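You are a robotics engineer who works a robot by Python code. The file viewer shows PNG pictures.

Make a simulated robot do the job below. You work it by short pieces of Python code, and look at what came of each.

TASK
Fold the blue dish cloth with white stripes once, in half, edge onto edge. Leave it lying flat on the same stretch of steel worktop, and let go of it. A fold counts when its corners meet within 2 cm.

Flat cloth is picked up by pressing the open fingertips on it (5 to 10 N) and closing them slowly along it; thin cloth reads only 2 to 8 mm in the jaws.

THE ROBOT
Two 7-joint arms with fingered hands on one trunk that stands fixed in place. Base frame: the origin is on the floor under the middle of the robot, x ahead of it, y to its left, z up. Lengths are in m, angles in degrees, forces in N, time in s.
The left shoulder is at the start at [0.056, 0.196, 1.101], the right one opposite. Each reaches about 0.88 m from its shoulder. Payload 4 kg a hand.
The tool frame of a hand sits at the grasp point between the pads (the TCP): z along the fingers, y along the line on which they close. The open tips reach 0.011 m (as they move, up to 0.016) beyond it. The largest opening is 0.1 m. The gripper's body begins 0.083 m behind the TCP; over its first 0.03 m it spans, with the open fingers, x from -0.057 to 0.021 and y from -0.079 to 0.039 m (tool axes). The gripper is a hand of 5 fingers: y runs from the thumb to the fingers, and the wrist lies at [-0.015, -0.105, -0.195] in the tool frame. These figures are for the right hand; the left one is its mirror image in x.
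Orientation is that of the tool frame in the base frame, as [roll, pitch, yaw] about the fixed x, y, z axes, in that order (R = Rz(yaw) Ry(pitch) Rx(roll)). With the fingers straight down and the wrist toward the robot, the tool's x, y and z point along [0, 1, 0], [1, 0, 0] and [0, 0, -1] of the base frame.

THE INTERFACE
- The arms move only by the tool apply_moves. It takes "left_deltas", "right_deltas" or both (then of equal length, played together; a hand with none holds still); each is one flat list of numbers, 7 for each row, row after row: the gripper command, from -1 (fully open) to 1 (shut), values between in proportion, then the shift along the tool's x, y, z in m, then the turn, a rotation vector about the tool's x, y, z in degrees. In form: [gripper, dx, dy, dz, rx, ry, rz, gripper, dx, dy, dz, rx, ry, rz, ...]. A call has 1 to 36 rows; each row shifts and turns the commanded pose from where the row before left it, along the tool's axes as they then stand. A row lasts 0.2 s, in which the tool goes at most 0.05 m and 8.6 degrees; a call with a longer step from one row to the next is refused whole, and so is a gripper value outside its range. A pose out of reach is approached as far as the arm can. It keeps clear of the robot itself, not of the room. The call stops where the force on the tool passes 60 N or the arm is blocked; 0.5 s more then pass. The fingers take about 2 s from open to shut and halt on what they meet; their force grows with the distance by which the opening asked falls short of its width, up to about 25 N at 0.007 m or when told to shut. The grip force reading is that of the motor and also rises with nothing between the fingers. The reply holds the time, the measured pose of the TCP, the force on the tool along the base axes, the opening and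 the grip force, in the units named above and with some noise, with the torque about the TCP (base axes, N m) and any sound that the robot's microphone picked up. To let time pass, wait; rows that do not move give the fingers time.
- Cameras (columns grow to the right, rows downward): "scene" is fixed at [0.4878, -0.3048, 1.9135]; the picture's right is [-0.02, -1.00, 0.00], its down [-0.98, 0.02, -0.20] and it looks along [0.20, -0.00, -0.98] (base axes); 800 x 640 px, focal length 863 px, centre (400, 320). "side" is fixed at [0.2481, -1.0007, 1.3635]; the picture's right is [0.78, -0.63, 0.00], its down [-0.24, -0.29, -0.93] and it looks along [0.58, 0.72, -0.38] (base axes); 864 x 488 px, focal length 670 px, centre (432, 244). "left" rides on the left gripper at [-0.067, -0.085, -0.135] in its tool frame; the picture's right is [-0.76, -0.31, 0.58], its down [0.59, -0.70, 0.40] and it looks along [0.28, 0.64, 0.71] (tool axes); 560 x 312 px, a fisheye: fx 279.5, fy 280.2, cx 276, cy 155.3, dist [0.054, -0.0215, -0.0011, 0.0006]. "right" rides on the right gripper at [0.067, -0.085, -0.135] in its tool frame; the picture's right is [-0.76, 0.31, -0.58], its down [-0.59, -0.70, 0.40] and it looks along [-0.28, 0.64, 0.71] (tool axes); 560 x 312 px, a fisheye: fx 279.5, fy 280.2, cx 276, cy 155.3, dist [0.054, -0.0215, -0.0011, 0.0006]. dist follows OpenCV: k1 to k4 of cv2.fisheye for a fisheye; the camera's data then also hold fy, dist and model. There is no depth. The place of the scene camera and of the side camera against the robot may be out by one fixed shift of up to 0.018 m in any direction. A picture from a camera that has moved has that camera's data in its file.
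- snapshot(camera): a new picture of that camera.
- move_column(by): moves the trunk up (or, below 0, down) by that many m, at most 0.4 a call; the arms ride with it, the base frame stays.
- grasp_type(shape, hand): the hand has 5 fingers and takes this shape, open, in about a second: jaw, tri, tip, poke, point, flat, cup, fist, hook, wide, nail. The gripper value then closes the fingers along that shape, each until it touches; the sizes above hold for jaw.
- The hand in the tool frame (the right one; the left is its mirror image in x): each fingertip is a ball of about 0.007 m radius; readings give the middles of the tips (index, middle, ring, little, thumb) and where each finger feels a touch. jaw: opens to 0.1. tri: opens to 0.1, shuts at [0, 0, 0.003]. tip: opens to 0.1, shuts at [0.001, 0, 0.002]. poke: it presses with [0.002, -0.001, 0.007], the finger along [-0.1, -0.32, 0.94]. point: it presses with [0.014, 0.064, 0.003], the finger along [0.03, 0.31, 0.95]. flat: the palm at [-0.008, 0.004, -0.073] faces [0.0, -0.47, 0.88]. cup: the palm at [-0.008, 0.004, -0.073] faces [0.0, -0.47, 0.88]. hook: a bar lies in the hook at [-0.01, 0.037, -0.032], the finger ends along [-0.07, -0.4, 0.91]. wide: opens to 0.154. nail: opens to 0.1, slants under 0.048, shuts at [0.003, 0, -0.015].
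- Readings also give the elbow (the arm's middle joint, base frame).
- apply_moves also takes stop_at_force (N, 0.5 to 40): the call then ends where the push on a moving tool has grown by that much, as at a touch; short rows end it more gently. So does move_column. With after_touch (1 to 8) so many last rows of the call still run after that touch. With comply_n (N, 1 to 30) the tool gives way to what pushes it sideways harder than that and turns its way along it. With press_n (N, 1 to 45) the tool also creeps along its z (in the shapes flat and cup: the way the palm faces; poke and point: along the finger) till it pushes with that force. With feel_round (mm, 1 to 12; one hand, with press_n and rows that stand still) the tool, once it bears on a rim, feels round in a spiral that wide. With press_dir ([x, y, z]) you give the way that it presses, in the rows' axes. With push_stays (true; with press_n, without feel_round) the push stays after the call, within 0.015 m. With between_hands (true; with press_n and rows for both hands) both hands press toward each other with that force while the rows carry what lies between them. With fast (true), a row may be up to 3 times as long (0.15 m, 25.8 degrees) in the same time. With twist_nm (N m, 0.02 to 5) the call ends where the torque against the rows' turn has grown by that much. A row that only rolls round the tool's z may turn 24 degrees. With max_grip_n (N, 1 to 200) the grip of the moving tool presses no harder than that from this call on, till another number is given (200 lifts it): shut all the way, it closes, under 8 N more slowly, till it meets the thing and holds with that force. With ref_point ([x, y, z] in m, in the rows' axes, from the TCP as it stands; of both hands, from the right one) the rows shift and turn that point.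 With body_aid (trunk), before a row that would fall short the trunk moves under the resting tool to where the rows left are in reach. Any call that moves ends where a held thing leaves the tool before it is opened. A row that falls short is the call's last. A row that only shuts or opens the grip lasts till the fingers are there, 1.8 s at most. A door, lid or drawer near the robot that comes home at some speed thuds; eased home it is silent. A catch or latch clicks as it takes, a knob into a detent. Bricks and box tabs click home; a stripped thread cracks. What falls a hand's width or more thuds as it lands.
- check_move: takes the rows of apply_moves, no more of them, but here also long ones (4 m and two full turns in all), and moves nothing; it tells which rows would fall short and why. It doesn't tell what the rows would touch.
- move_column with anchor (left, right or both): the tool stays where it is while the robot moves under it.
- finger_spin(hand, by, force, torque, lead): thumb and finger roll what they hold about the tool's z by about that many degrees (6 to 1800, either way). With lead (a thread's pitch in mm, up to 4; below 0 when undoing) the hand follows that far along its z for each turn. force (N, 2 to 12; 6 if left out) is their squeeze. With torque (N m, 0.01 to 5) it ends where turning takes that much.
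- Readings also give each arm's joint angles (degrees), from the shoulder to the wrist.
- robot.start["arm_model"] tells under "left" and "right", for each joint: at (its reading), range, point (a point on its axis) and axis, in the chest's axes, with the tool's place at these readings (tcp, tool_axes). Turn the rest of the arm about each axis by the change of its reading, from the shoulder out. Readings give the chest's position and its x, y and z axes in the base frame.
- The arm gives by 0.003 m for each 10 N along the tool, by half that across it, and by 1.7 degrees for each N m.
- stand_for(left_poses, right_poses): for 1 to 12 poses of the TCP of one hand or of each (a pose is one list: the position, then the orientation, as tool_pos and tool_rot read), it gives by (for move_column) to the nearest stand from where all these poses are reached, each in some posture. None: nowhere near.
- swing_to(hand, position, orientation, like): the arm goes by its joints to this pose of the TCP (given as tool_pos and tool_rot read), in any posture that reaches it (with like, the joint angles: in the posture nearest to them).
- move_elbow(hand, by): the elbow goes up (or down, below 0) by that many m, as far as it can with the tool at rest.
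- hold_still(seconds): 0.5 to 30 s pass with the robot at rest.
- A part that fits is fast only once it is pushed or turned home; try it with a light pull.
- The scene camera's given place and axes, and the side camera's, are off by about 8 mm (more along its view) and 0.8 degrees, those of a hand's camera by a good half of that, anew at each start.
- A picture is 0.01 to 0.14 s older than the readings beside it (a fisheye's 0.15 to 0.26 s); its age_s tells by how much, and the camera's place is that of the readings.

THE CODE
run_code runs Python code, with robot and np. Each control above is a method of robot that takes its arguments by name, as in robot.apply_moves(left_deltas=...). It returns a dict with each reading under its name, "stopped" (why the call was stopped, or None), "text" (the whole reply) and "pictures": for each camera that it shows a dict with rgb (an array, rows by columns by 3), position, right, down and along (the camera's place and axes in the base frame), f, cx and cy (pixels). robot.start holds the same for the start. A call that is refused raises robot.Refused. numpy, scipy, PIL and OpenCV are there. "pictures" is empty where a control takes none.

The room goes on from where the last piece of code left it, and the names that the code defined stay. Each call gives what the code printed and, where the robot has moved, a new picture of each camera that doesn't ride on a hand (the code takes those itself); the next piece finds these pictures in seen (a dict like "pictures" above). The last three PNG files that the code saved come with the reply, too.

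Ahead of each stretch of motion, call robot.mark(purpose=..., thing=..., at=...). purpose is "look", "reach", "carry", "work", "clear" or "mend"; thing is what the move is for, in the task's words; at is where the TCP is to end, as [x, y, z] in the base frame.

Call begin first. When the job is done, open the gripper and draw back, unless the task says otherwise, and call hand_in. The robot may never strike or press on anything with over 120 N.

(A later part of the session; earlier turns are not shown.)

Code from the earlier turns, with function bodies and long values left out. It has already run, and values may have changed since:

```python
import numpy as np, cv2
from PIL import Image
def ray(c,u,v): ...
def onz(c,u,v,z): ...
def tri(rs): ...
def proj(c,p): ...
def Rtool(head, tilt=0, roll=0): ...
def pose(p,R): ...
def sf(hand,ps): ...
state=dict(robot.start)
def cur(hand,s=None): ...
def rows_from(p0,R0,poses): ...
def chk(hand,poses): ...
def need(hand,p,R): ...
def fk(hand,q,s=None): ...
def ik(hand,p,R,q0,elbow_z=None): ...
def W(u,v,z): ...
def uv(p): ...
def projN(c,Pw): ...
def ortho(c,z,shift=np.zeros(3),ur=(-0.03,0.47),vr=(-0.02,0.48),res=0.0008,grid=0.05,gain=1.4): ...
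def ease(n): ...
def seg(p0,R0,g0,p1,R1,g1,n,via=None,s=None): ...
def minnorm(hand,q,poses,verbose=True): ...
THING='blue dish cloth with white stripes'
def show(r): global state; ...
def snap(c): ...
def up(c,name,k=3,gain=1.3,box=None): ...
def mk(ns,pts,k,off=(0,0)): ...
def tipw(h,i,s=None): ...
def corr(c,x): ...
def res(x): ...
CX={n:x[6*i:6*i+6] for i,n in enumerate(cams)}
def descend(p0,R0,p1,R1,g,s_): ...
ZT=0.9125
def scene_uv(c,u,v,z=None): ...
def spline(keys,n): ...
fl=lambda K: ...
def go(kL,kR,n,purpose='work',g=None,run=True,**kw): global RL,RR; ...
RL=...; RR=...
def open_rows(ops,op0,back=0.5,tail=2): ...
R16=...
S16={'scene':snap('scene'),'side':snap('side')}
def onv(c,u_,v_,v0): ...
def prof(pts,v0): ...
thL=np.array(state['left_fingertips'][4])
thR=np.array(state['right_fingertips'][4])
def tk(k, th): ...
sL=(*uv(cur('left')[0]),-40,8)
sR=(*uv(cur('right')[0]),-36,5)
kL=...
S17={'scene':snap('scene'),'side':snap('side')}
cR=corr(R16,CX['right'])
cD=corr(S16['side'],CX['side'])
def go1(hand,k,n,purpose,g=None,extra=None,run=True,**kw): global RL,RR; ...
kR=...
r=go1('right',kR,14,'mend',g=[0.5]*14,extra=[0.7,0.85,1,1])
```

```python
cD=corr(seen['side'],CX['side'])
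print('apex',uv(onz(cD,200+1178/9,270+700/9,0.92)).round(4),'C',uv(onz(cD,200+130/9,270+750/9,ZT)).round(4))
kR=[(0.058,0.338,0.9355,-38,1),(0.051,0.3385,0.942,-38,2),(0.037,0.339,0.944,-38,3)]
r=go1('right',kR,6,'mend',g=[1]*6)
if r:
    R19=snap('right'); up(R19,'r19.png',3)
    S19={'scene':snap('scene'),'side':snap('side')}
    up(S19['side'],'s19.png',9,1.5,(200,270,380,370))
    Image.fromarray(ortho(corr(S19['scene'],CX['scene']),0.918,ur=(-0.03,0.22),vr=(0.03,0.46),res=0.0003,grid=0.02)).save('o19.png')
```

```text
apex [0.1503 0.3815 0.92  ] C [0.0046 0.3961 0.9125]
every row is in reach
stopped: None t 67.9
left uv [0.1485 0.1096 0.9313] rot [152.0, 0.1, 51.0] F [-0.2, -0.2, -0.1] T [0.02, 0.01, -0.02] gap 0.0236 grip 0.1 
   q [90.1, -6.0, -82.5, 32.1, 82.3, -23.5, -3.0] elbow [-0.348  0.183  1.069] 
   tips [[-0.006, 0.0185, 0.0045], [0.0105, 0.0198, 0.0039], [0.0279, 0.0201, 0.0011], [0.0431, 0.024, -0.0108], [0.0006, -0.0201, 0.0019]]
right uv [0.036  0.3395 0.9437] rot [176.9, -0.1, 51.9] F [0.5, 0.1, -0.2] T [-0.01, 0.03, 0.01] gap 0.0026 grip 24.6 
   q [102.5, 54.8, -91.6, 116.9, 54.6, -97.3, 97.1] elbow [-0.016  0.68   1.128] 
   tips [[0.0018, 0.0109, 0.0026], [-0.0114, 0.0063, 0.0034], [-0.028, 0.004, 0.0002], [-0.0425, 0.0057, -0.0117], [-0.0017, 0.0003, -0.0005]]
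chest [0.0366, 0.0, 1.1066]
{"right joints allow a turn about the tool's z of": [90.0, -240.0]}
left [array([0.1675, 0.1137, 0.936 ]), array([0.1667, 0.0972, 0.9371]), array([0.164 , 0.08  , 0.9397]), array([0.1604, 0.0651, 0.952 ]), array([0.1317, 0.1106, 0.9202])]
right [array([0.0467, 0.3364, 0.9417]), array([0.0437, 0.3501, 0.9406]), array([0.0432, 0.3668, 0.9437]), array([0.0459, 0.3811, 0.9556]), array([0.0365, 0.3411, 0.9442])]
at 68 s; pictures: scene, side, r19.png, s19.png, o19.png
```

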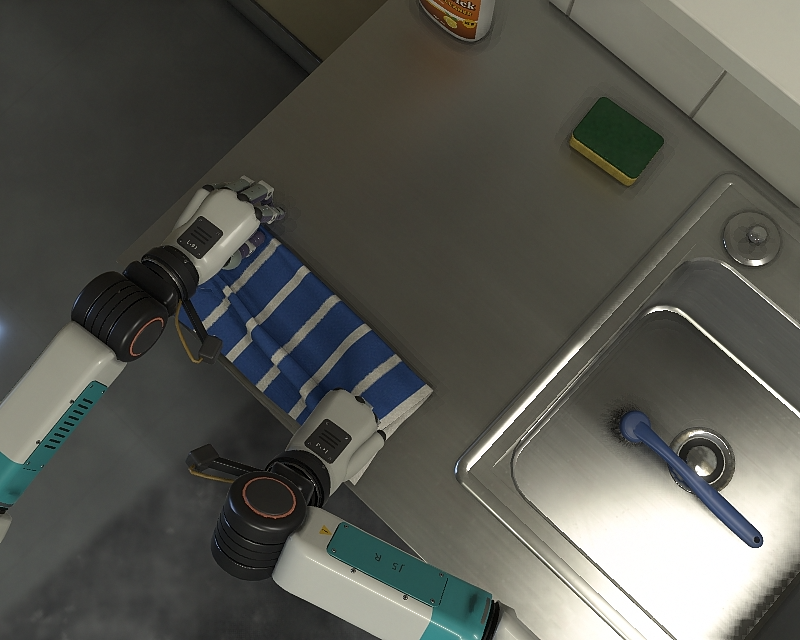

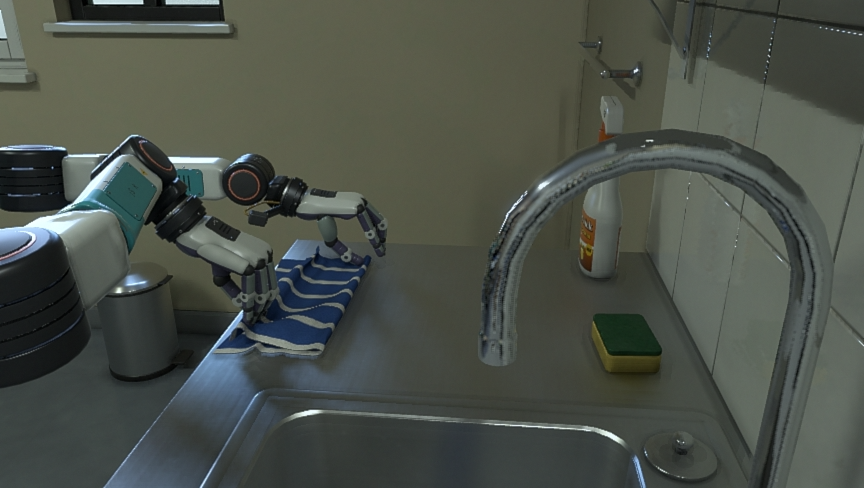

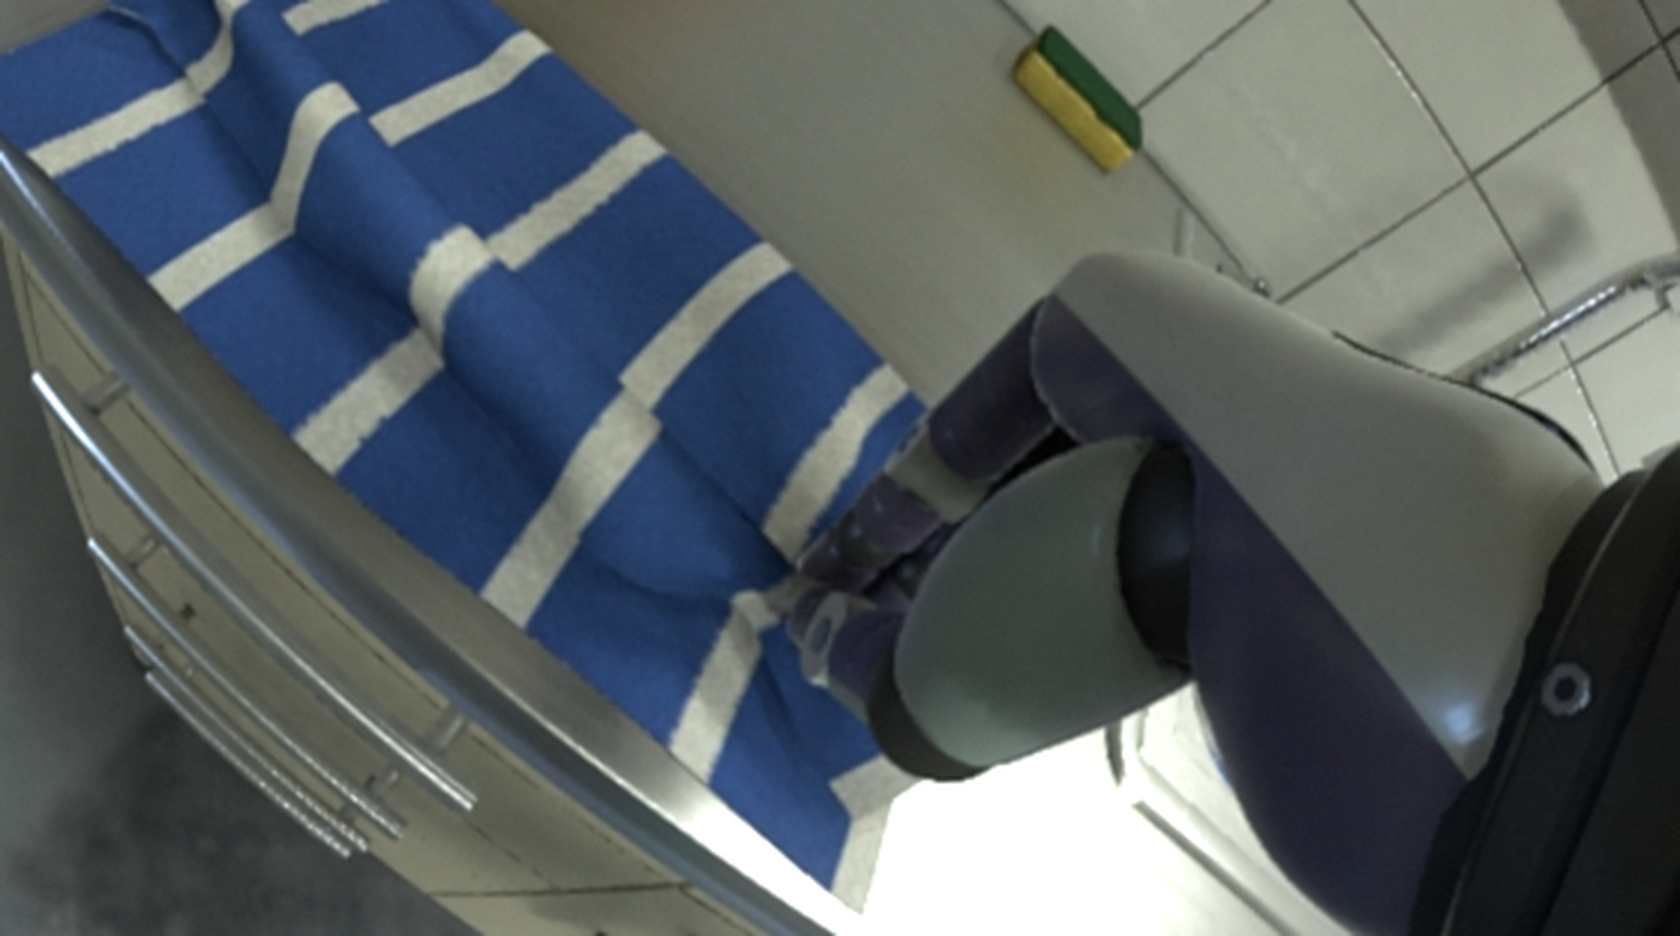

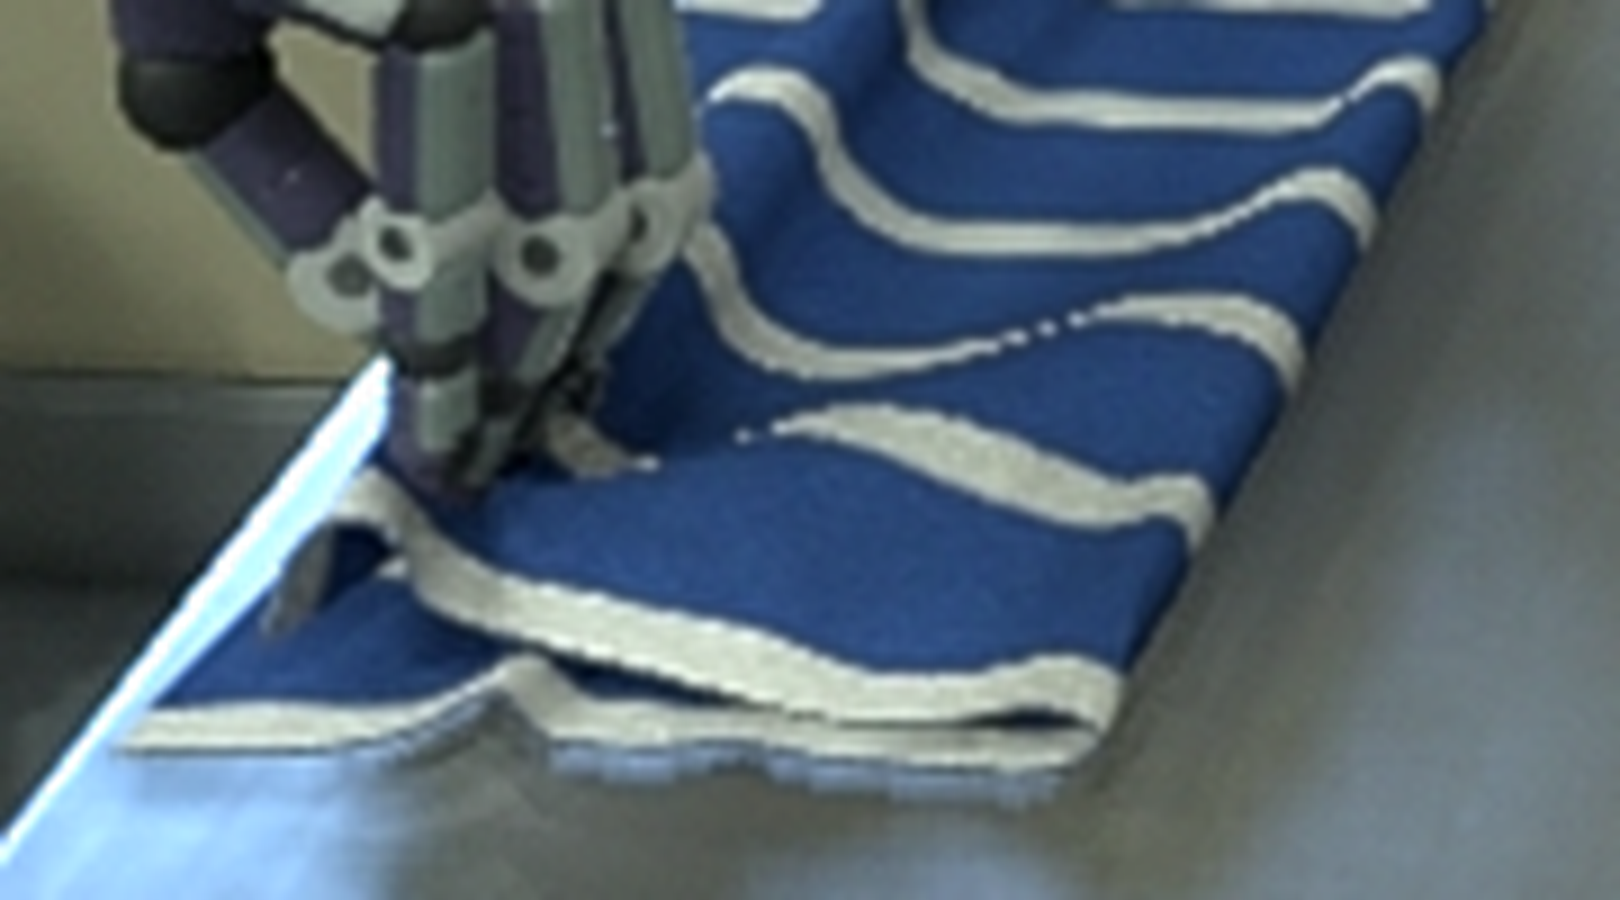

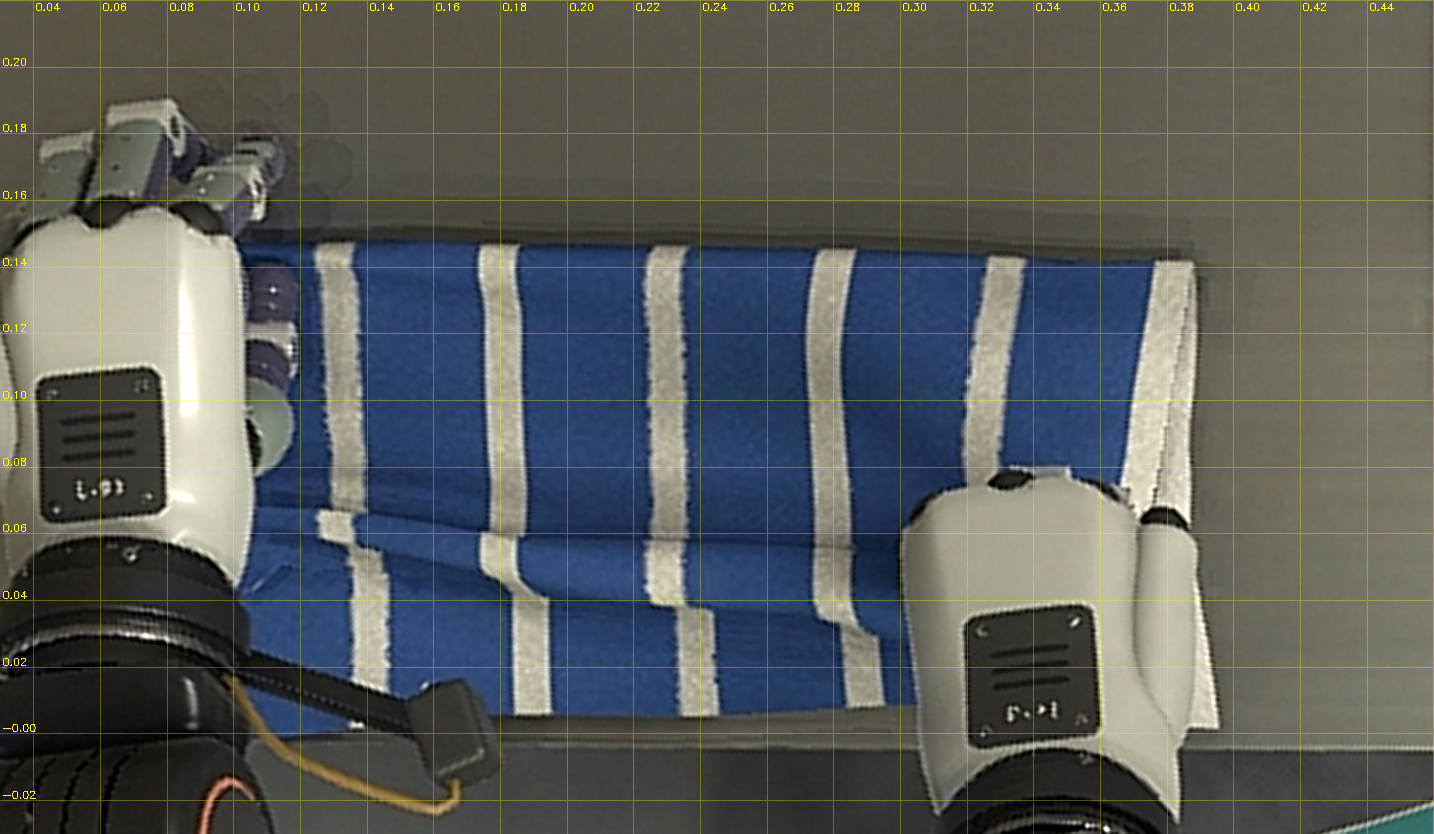

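```python
cR=corr(R19,CX['right']); cD=corr(S19['side'],CX['side'])
p,e=tri([ray(cR,830/3,785/3),ray(cD,200+330/9,270+525/9)]); print('s6 inner at ridge?',uv(p).round(4),e)
p,e=tri([ray(cR,850/3,826/3),ray(cD,200+268/9,270+637/9)]); print('D?',uv(p).round(4),e)
p,e=tri([ray(cR,830/3,785/3),ray(cD,200+290/9,270+590/9)]); print('s6 inner end?',uv(p).round(4),e)
print('C',uv(onz(cR,862/3,915/3,ZT)).round(4),uv(onz(cD,200+112/9,270+750/9,ZT)).round(4))
print('bottom s5',uv(onz(cR,670/3,750/3,ZT)).round(4),uv(onz(cR,710/3,783/3,ZT)).round(4))
up(R19,'r19c.png',8,1.5,(190,170,330,312))
```

```text
s6 inner at ridge? [0.0185 0.3624 0.9285] [np.float64(0.004014985666993318), np.float64(0.00401498566699324)]
D? [0.016  0.377  0.9194] [np.float64(0.001909526603827885), np.float64(0.0019095266038279342)]
s6 inner end? [0.0179 0.3673 0.9223] [np.float64(0.00010457049986899023), np.float64(0.00010457049986917643)]
C [5.000e-04 3.942e-01 9.125e-01] [0.0021 0.3963 0.9125]
bottom s5 [0.0064 0.3345 0.9125] [0.0058 0.3459 0.9125]
at 68 s; pictures: r19c.png
```

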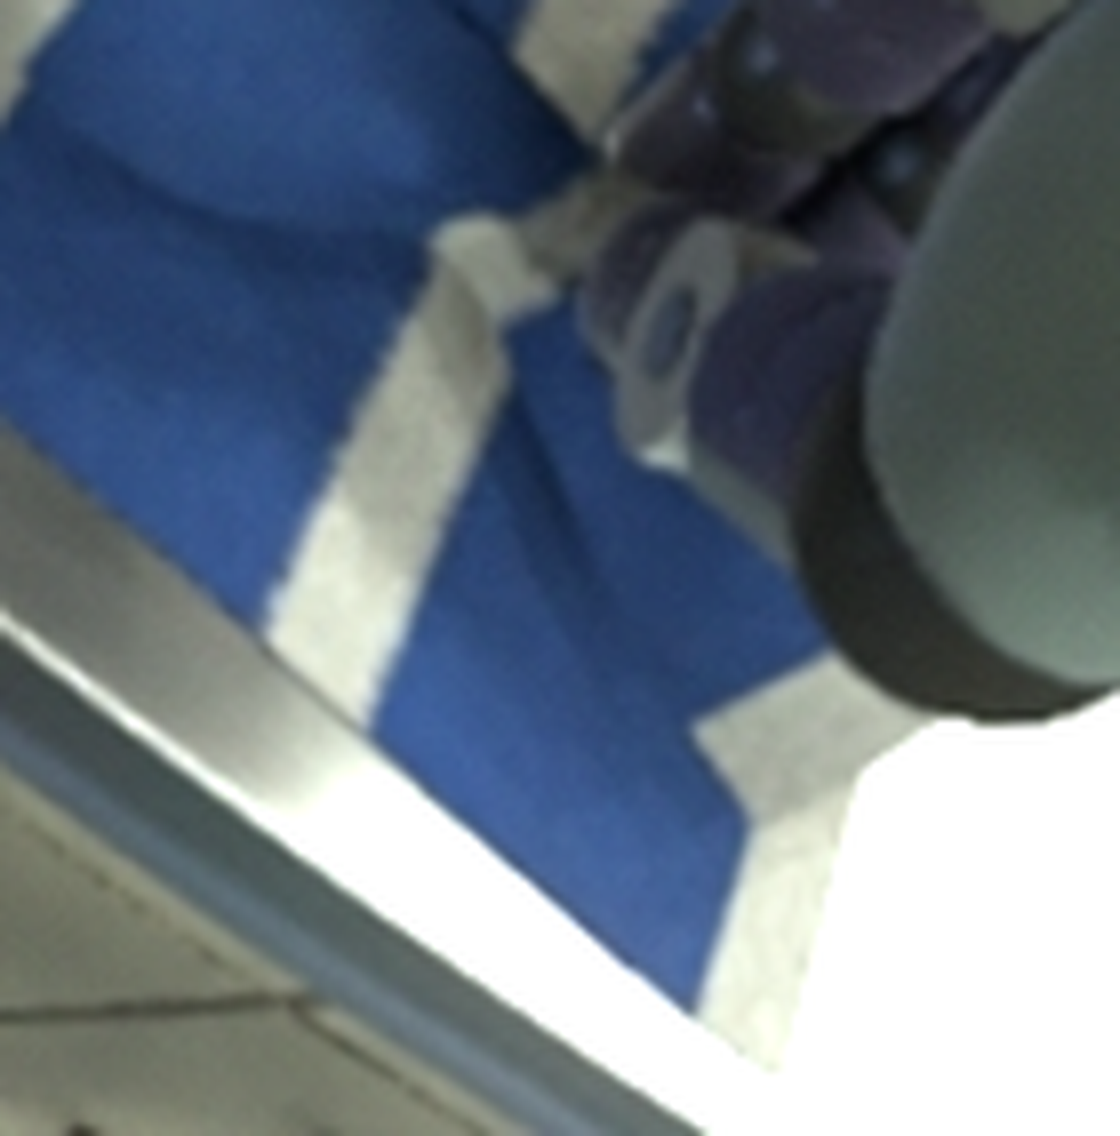

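```python
import inspect
print(thL,thR)
for h in ('left','right'):
    p,R=cur(h); print(h,uv(p), [np.round(uv(tipw(h,i)),4) for i in range(5)])
sc=snap('scene'); sd=snap('side')
up(sc,'a_scene.png',1,1.0,(0,0,800,640))
up(sd,'a_side.png',6,1.0,(200,200,440,380))
```

```text
[ 0.0006 -0.0201  0.0019] [ 0.0001 -0.0203  0.0033]
left [0.14853906 0.1095601  0.9313    ] [array([0.1675, 0.1137, 0.936 ]), array([0.1667, 0.0972, 0.9371]), array([0.164 , 0.08  , 0.9397]), array([0.1604, 0.0651, 0.952 ]), array([0.1317, 0.1106, 0.9202])]
right [0.03599903 0.33947848 0.9437    ] [array([0.0467, 0.3364, 0.9417]), array([0.0437, 0.3501, 0.9406]), array([0.0432, 0.3668, 0.9437]), array([0.0459, 0.3811, 0.9556]), array([0.0365, 0.3411, 0.9442])]
at 68 s; pictures: a_scene.png, a_side.png
```

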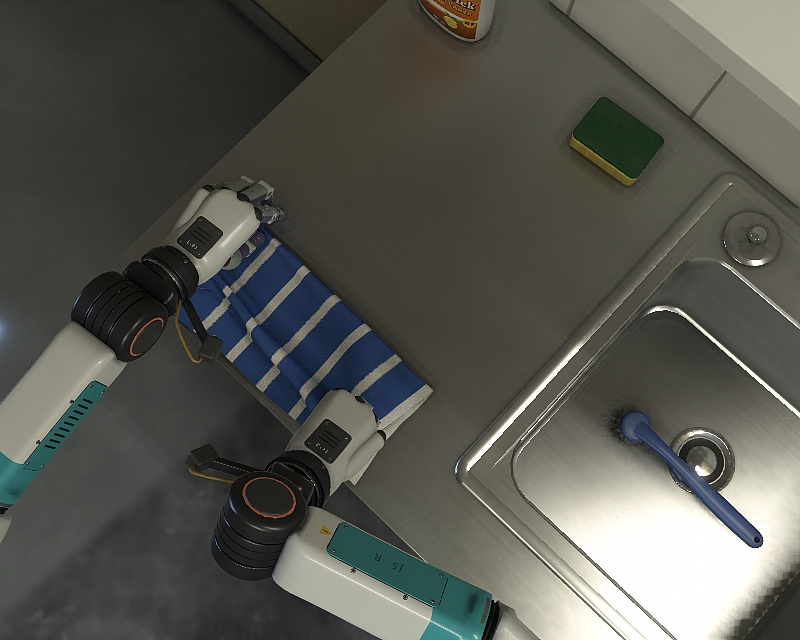

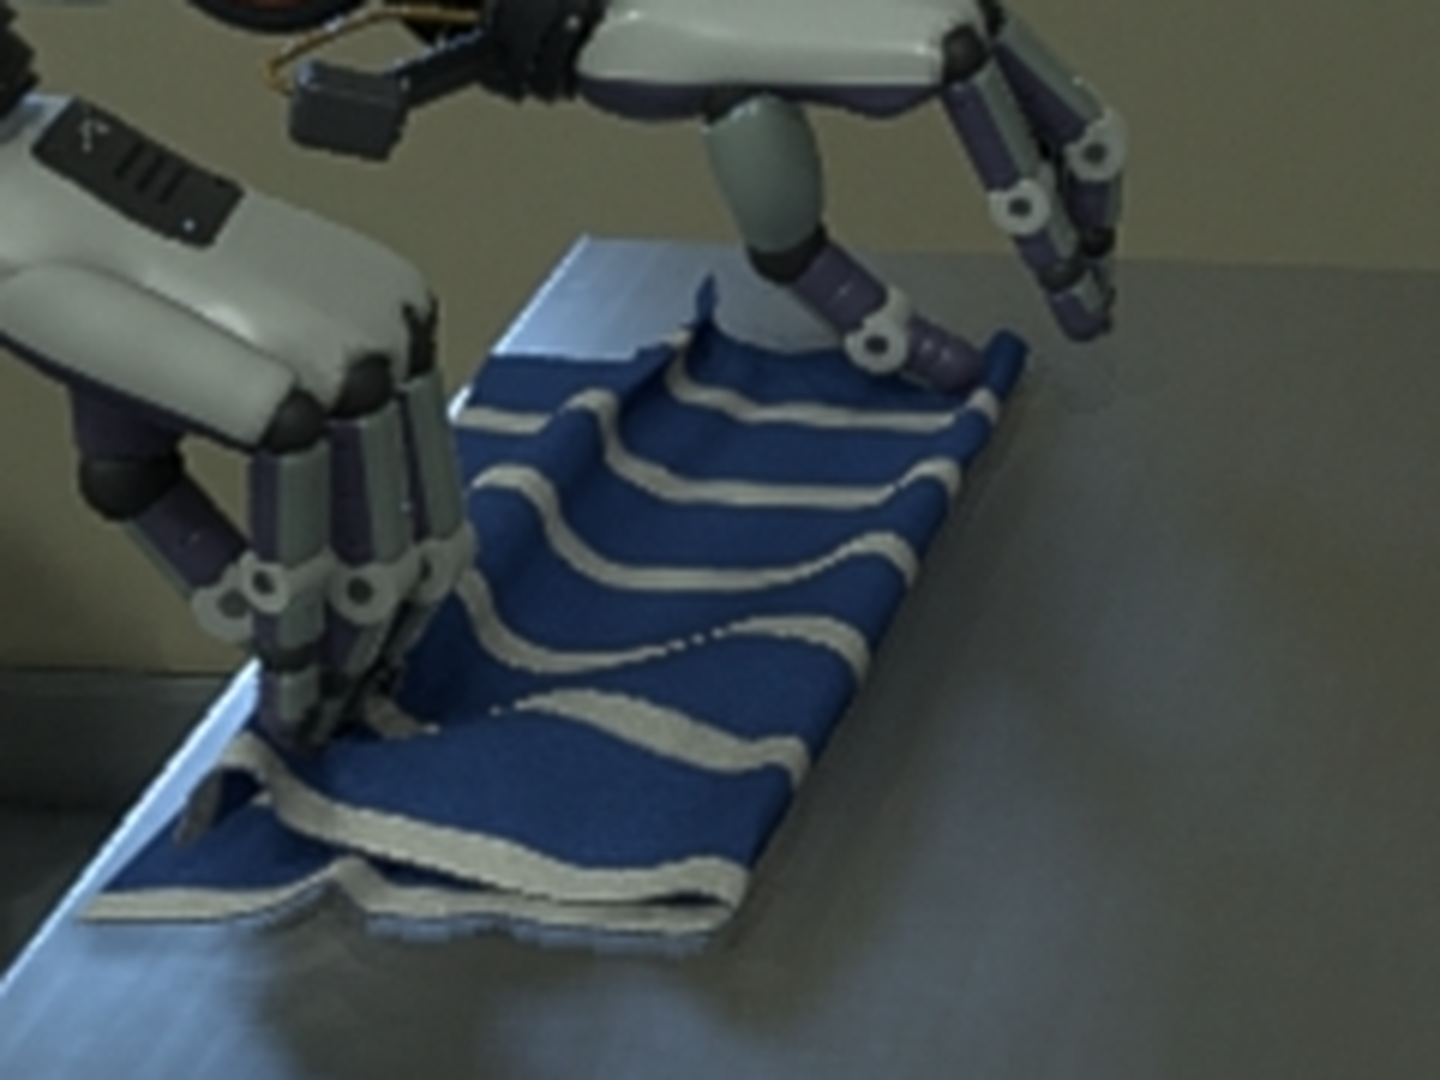

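```python
l=snap('left'); r_=snap('right')
up(l,'a_l.png',2.5,1.3); up(r_,'a_r.png',2.5,1.3)
im=ortho(corr(sc,CX['scene']),ZT,ur=(-0.06,0.26),vr=(0.02,0.46),res=0.0004,grid=0.05)
Image.fromarray(im).save('a_o.png')
```

```text
at 68 s; pictures: a_l.png, a_r.png, a_o.png
```

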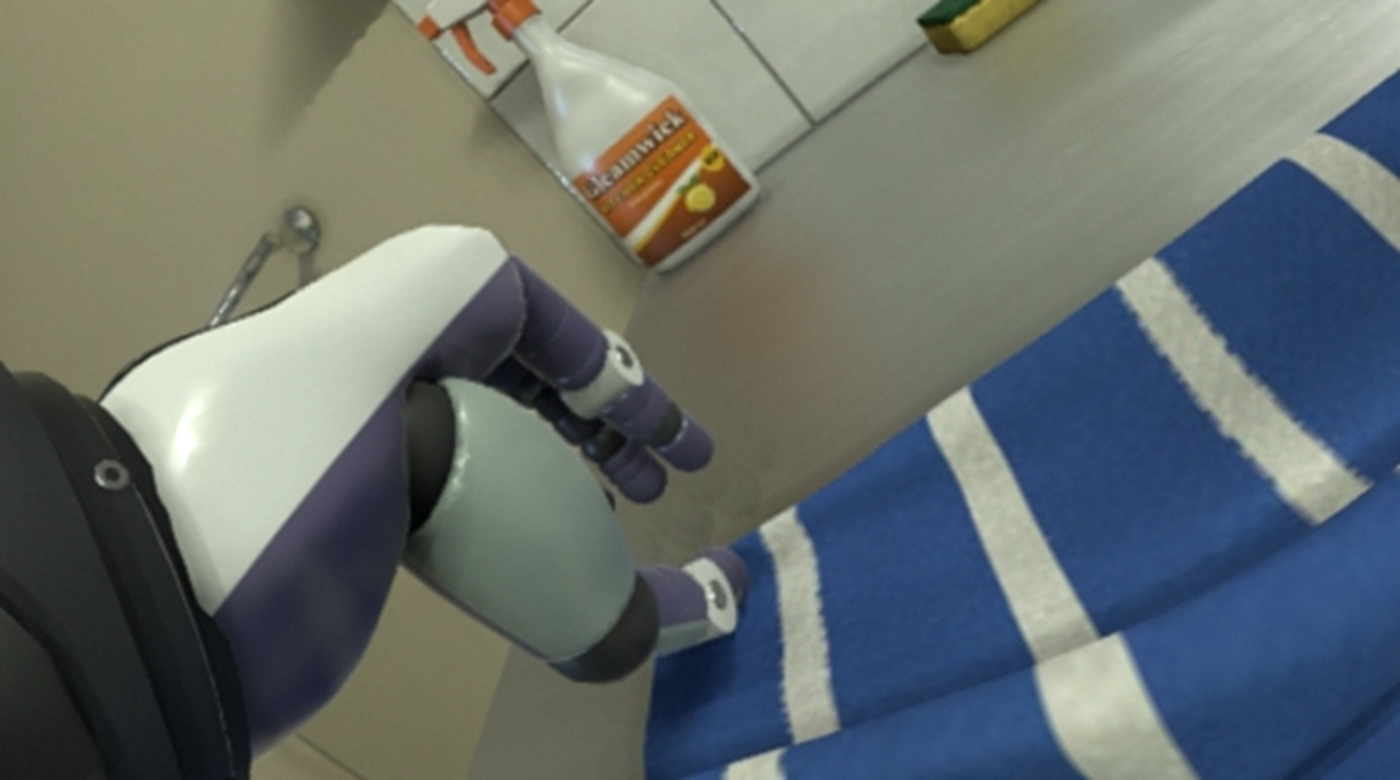

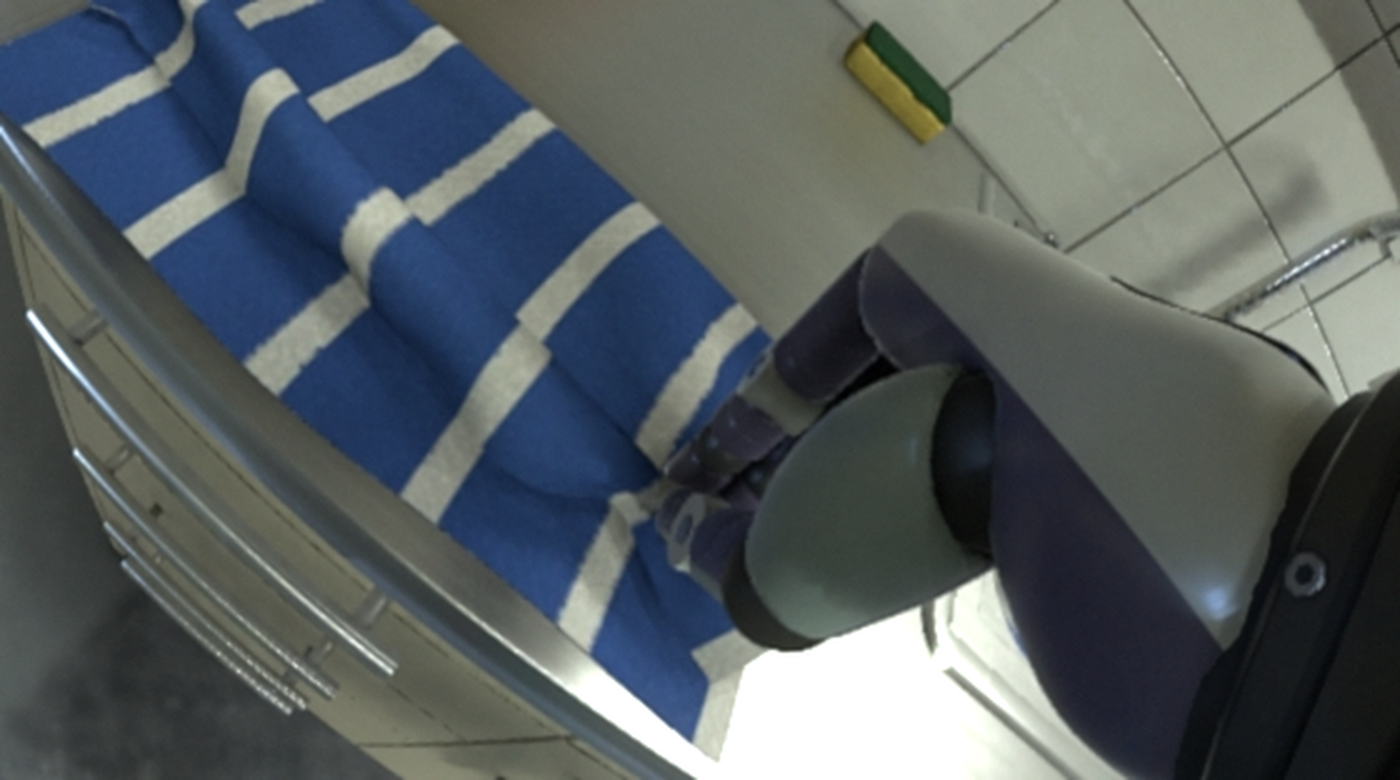

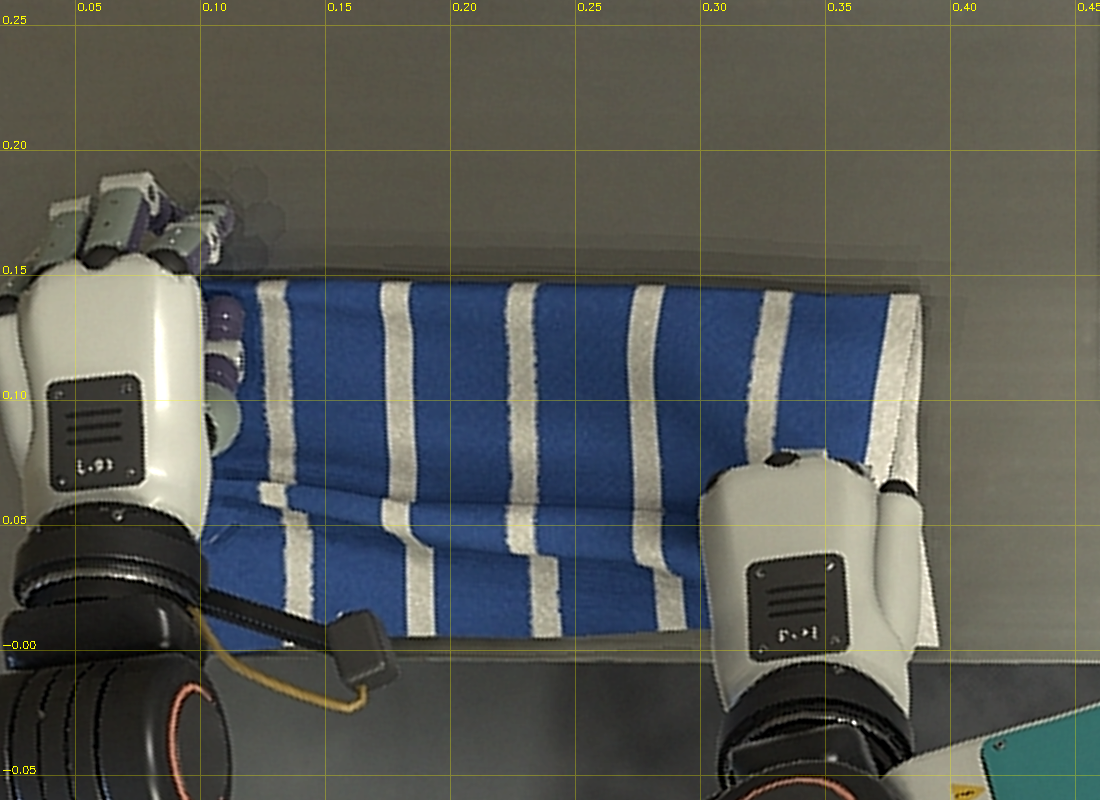

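```python
k0=(0.037,0.339,0.944,-38,3)
k1=(0.035,0.351,0.943,-38,3)
kend=tk((0.128,0.366,0.9235,-38,20),thR)
print(np.round(kend,4))
p1=spline([k0,k1],3)
p2=[(0.5,W(*k1[:3]),Rtool(*k1[3:]))]
keys=[k1,(0.040,0.353,0.962,-38,5),(0.085,0.361,0.968,-38,12),(kend[0]-0.006,kend[1],kend[2]+0.016,-38,19),kend]
p3=[(0.5,p,R) for _,p,R in spline(keys,10)]
d=rows_from(W(*k0[:3]),Rtool(*k0[3:]),p1+p2+p3)
print(np.round(np.array(d).reshape(-1,7),4))
print(robot.check_move(right_deltas=d)['text'])
```

```text
[  0.1458   0.364    0.9335 -38.      20.    ]
[[ 1.0000e+00 -3.4000e-03 -1.0000e-03  2.0000e-04  0.0000e+00  0.0000e+00
   0.0000e+00]
 [ 1.0000e+00 -4.8000e-03 -1.4000e-03  3.0000e-04  0.0000e+00  0.0000e+00
   0.0000e+00]
 [ 1.0000e+00 -3.4000e-03 -1.0000e-03  2.0000e-04  0.0000e+00  0.0000e+00
   0.0000e+00]
 [ 5.0000e-01  0.0000e+00  0.0000e+00  0.0000e+00  0.0000e+00  0.0000e+00
   0.0000e+00]
 [ 5.0000e-01 -9.0000e-04  1.8000e-03 -1.0300e-02 -7.8430e-01 -0.0000e+00
   0.0000e+00]
 [ 5.0000e-01 -1.8000e-03  4.5000e-03 -8.6000e-03 -1.3345e+00  0.0000e+00
  -0.0000e+00]
 [ 5.0000e-01 -3.9000e-03  1.1000e-02 -2.2000e-03 -2.1439e+00  0.0000e+00
  -0.0000e+00]
 [ 5.0000e-01 -5.6000e-03  1.8600e-02  3.0000e-04 -2.7524e+00 -0.0000e+00
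   0.0000e+00]
 [ 5.0000e-01 -4.4000e-03  1.8400e-02  2.9000e-03 -2.6111e+00  0.0000e+00
  -0.0000e+00]
 [ 5.0000e-01 -3.5000e-03  1.7800e-02  7.3000e-03 -2.4484e+00  0.0000e+00
   0.0000e+00]
 [ 5.0000e-01 -2.9000e-03  1.5100e-02  1.0400e-02 -2.1288e+00 -0.0000e+00
  -0.0000e+00]
 [ 5.0000e-01 -1.7000e-03  8.9000e-03  1.0200e-02 -1.5083e+00  0.0000e+00
   0.0000e+00]
 [ 5.0000e-01 -7.0000e-04  2.4000e-03  1.0000e-02 -8.5410e-01 -0.0000e+00
  -0.0000e+00]
 [ 5.0000e-01 -3.0000e-04 -8.0000e-04  9.4000e-03 -4.3420e-01  0.0000e+00
  -0.0000e+00]]
every row is in reach
right fingertips at the last pose, as now bent (base frame): [[0.624, -0.353, 0.935], [0.611, -0.361, 0.933], [0.599, -0.372, 0.935], [0.588, -0.382, 0.947], [0.613, -0.348, 0.934]]
at 68 s; pictures: scene, side
```

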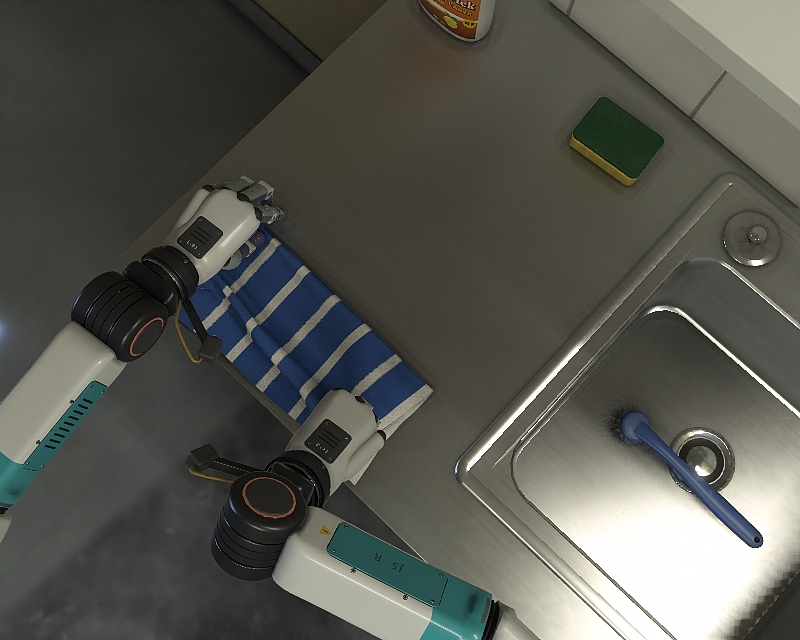

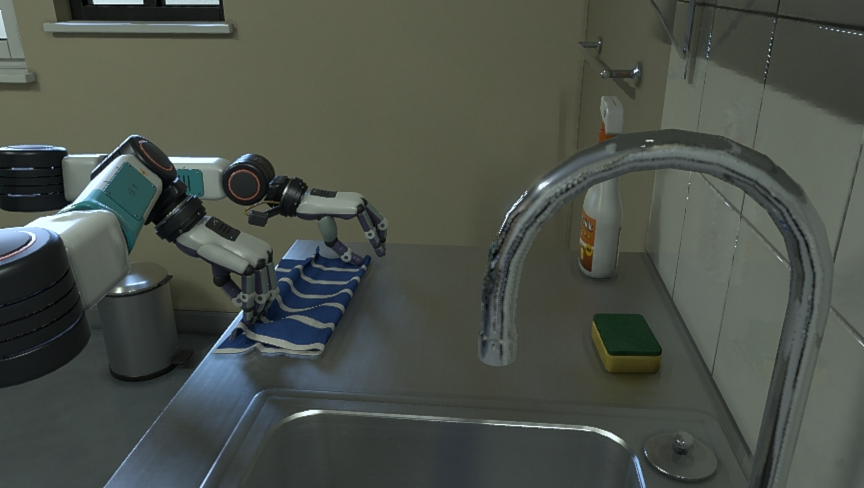

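```python
r=go1('right',[k0,k1],3,'mend')
sc=snap('scene'); sd=snap('side')
im=ortho(corr(sc,CX['scene']),ZT,ur=(-0.06,0.26),vr=(0.02,0.46),res=0.0004,grid=0.05)
Image.fromarray(im).save('a_o.png')
up(sd,'a_side.png',6,1.2,(200,200,440,380))
up(snap('right'),'a_r.png',2.5,1.3)
```

```text
every row is in reach
stopped: None t 68.8
left uv [0.1485 0.1096 0.9314] rot [152.0, 0.1, 51.0] F [0.1, 0.2, 0.3] T [0.02, -0.03, -0.03] gap 0.0236 grip 0.0 
   q [90.1, -6.0, -82.5, 32.1, 82.3, -23.5, -3.0] elbow [-0.348  0.183  1.069] 
   tips [[-0.006, 0.0185, 0.0045], [0.0105, 0.0198, 0.0039], [0.0279, 0.0201, 0.0011], [0.0431, 0.024, -0.0108], [0.0006, -0.0201, 0.0019]]
right uv [0.0362 0.3509 0.9434] rot [177.1, -0.2, 52.2] F [0.0, 0.0, 0.1] T [0.0, 0.07, 0.01] gap 0.0026 grip 24.9 
   q [102.3, 56.9, -91.4, 118.9, 54.4, -97.2, 96.9] elbow [-0.016  0.694  1.119] 
   tips [[0.0018, 0.0109, 0.0026], [-0.0114, 0.0063, 0.0034], [-0.028, 0.004, 0.0002], [-0.0425, 0.0057, -0.0117], [-0.0017, 0.0003, -0.0005]]
chest [0.0365, 0.0, 1.1066]
{"right joints allow a turn about the tool's z of": [90.0, -240.0]}
left [array([0.1674, 0.1138, 0.9361]), array([0.1667, 0.0973, 0.9372]), array([0.1639, 0.0801, 0.9398]), array([0.1603, 0.0651, 0.9521]), array([0.1316, 0.1107, 0.9203])]
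right [array([0.0469, 0.3478, 0.9414]), array([0.044 , 0.3615, 0.9403]), array([0.0435, 0.3783, 0.9433]), array([0.0463, 0.3926, 0.9552]), array([0.0367, 0.3526, 0.9439])]
at 69 s; pictures: scene, side, a_o.png, a_side.png, a_r.png
```

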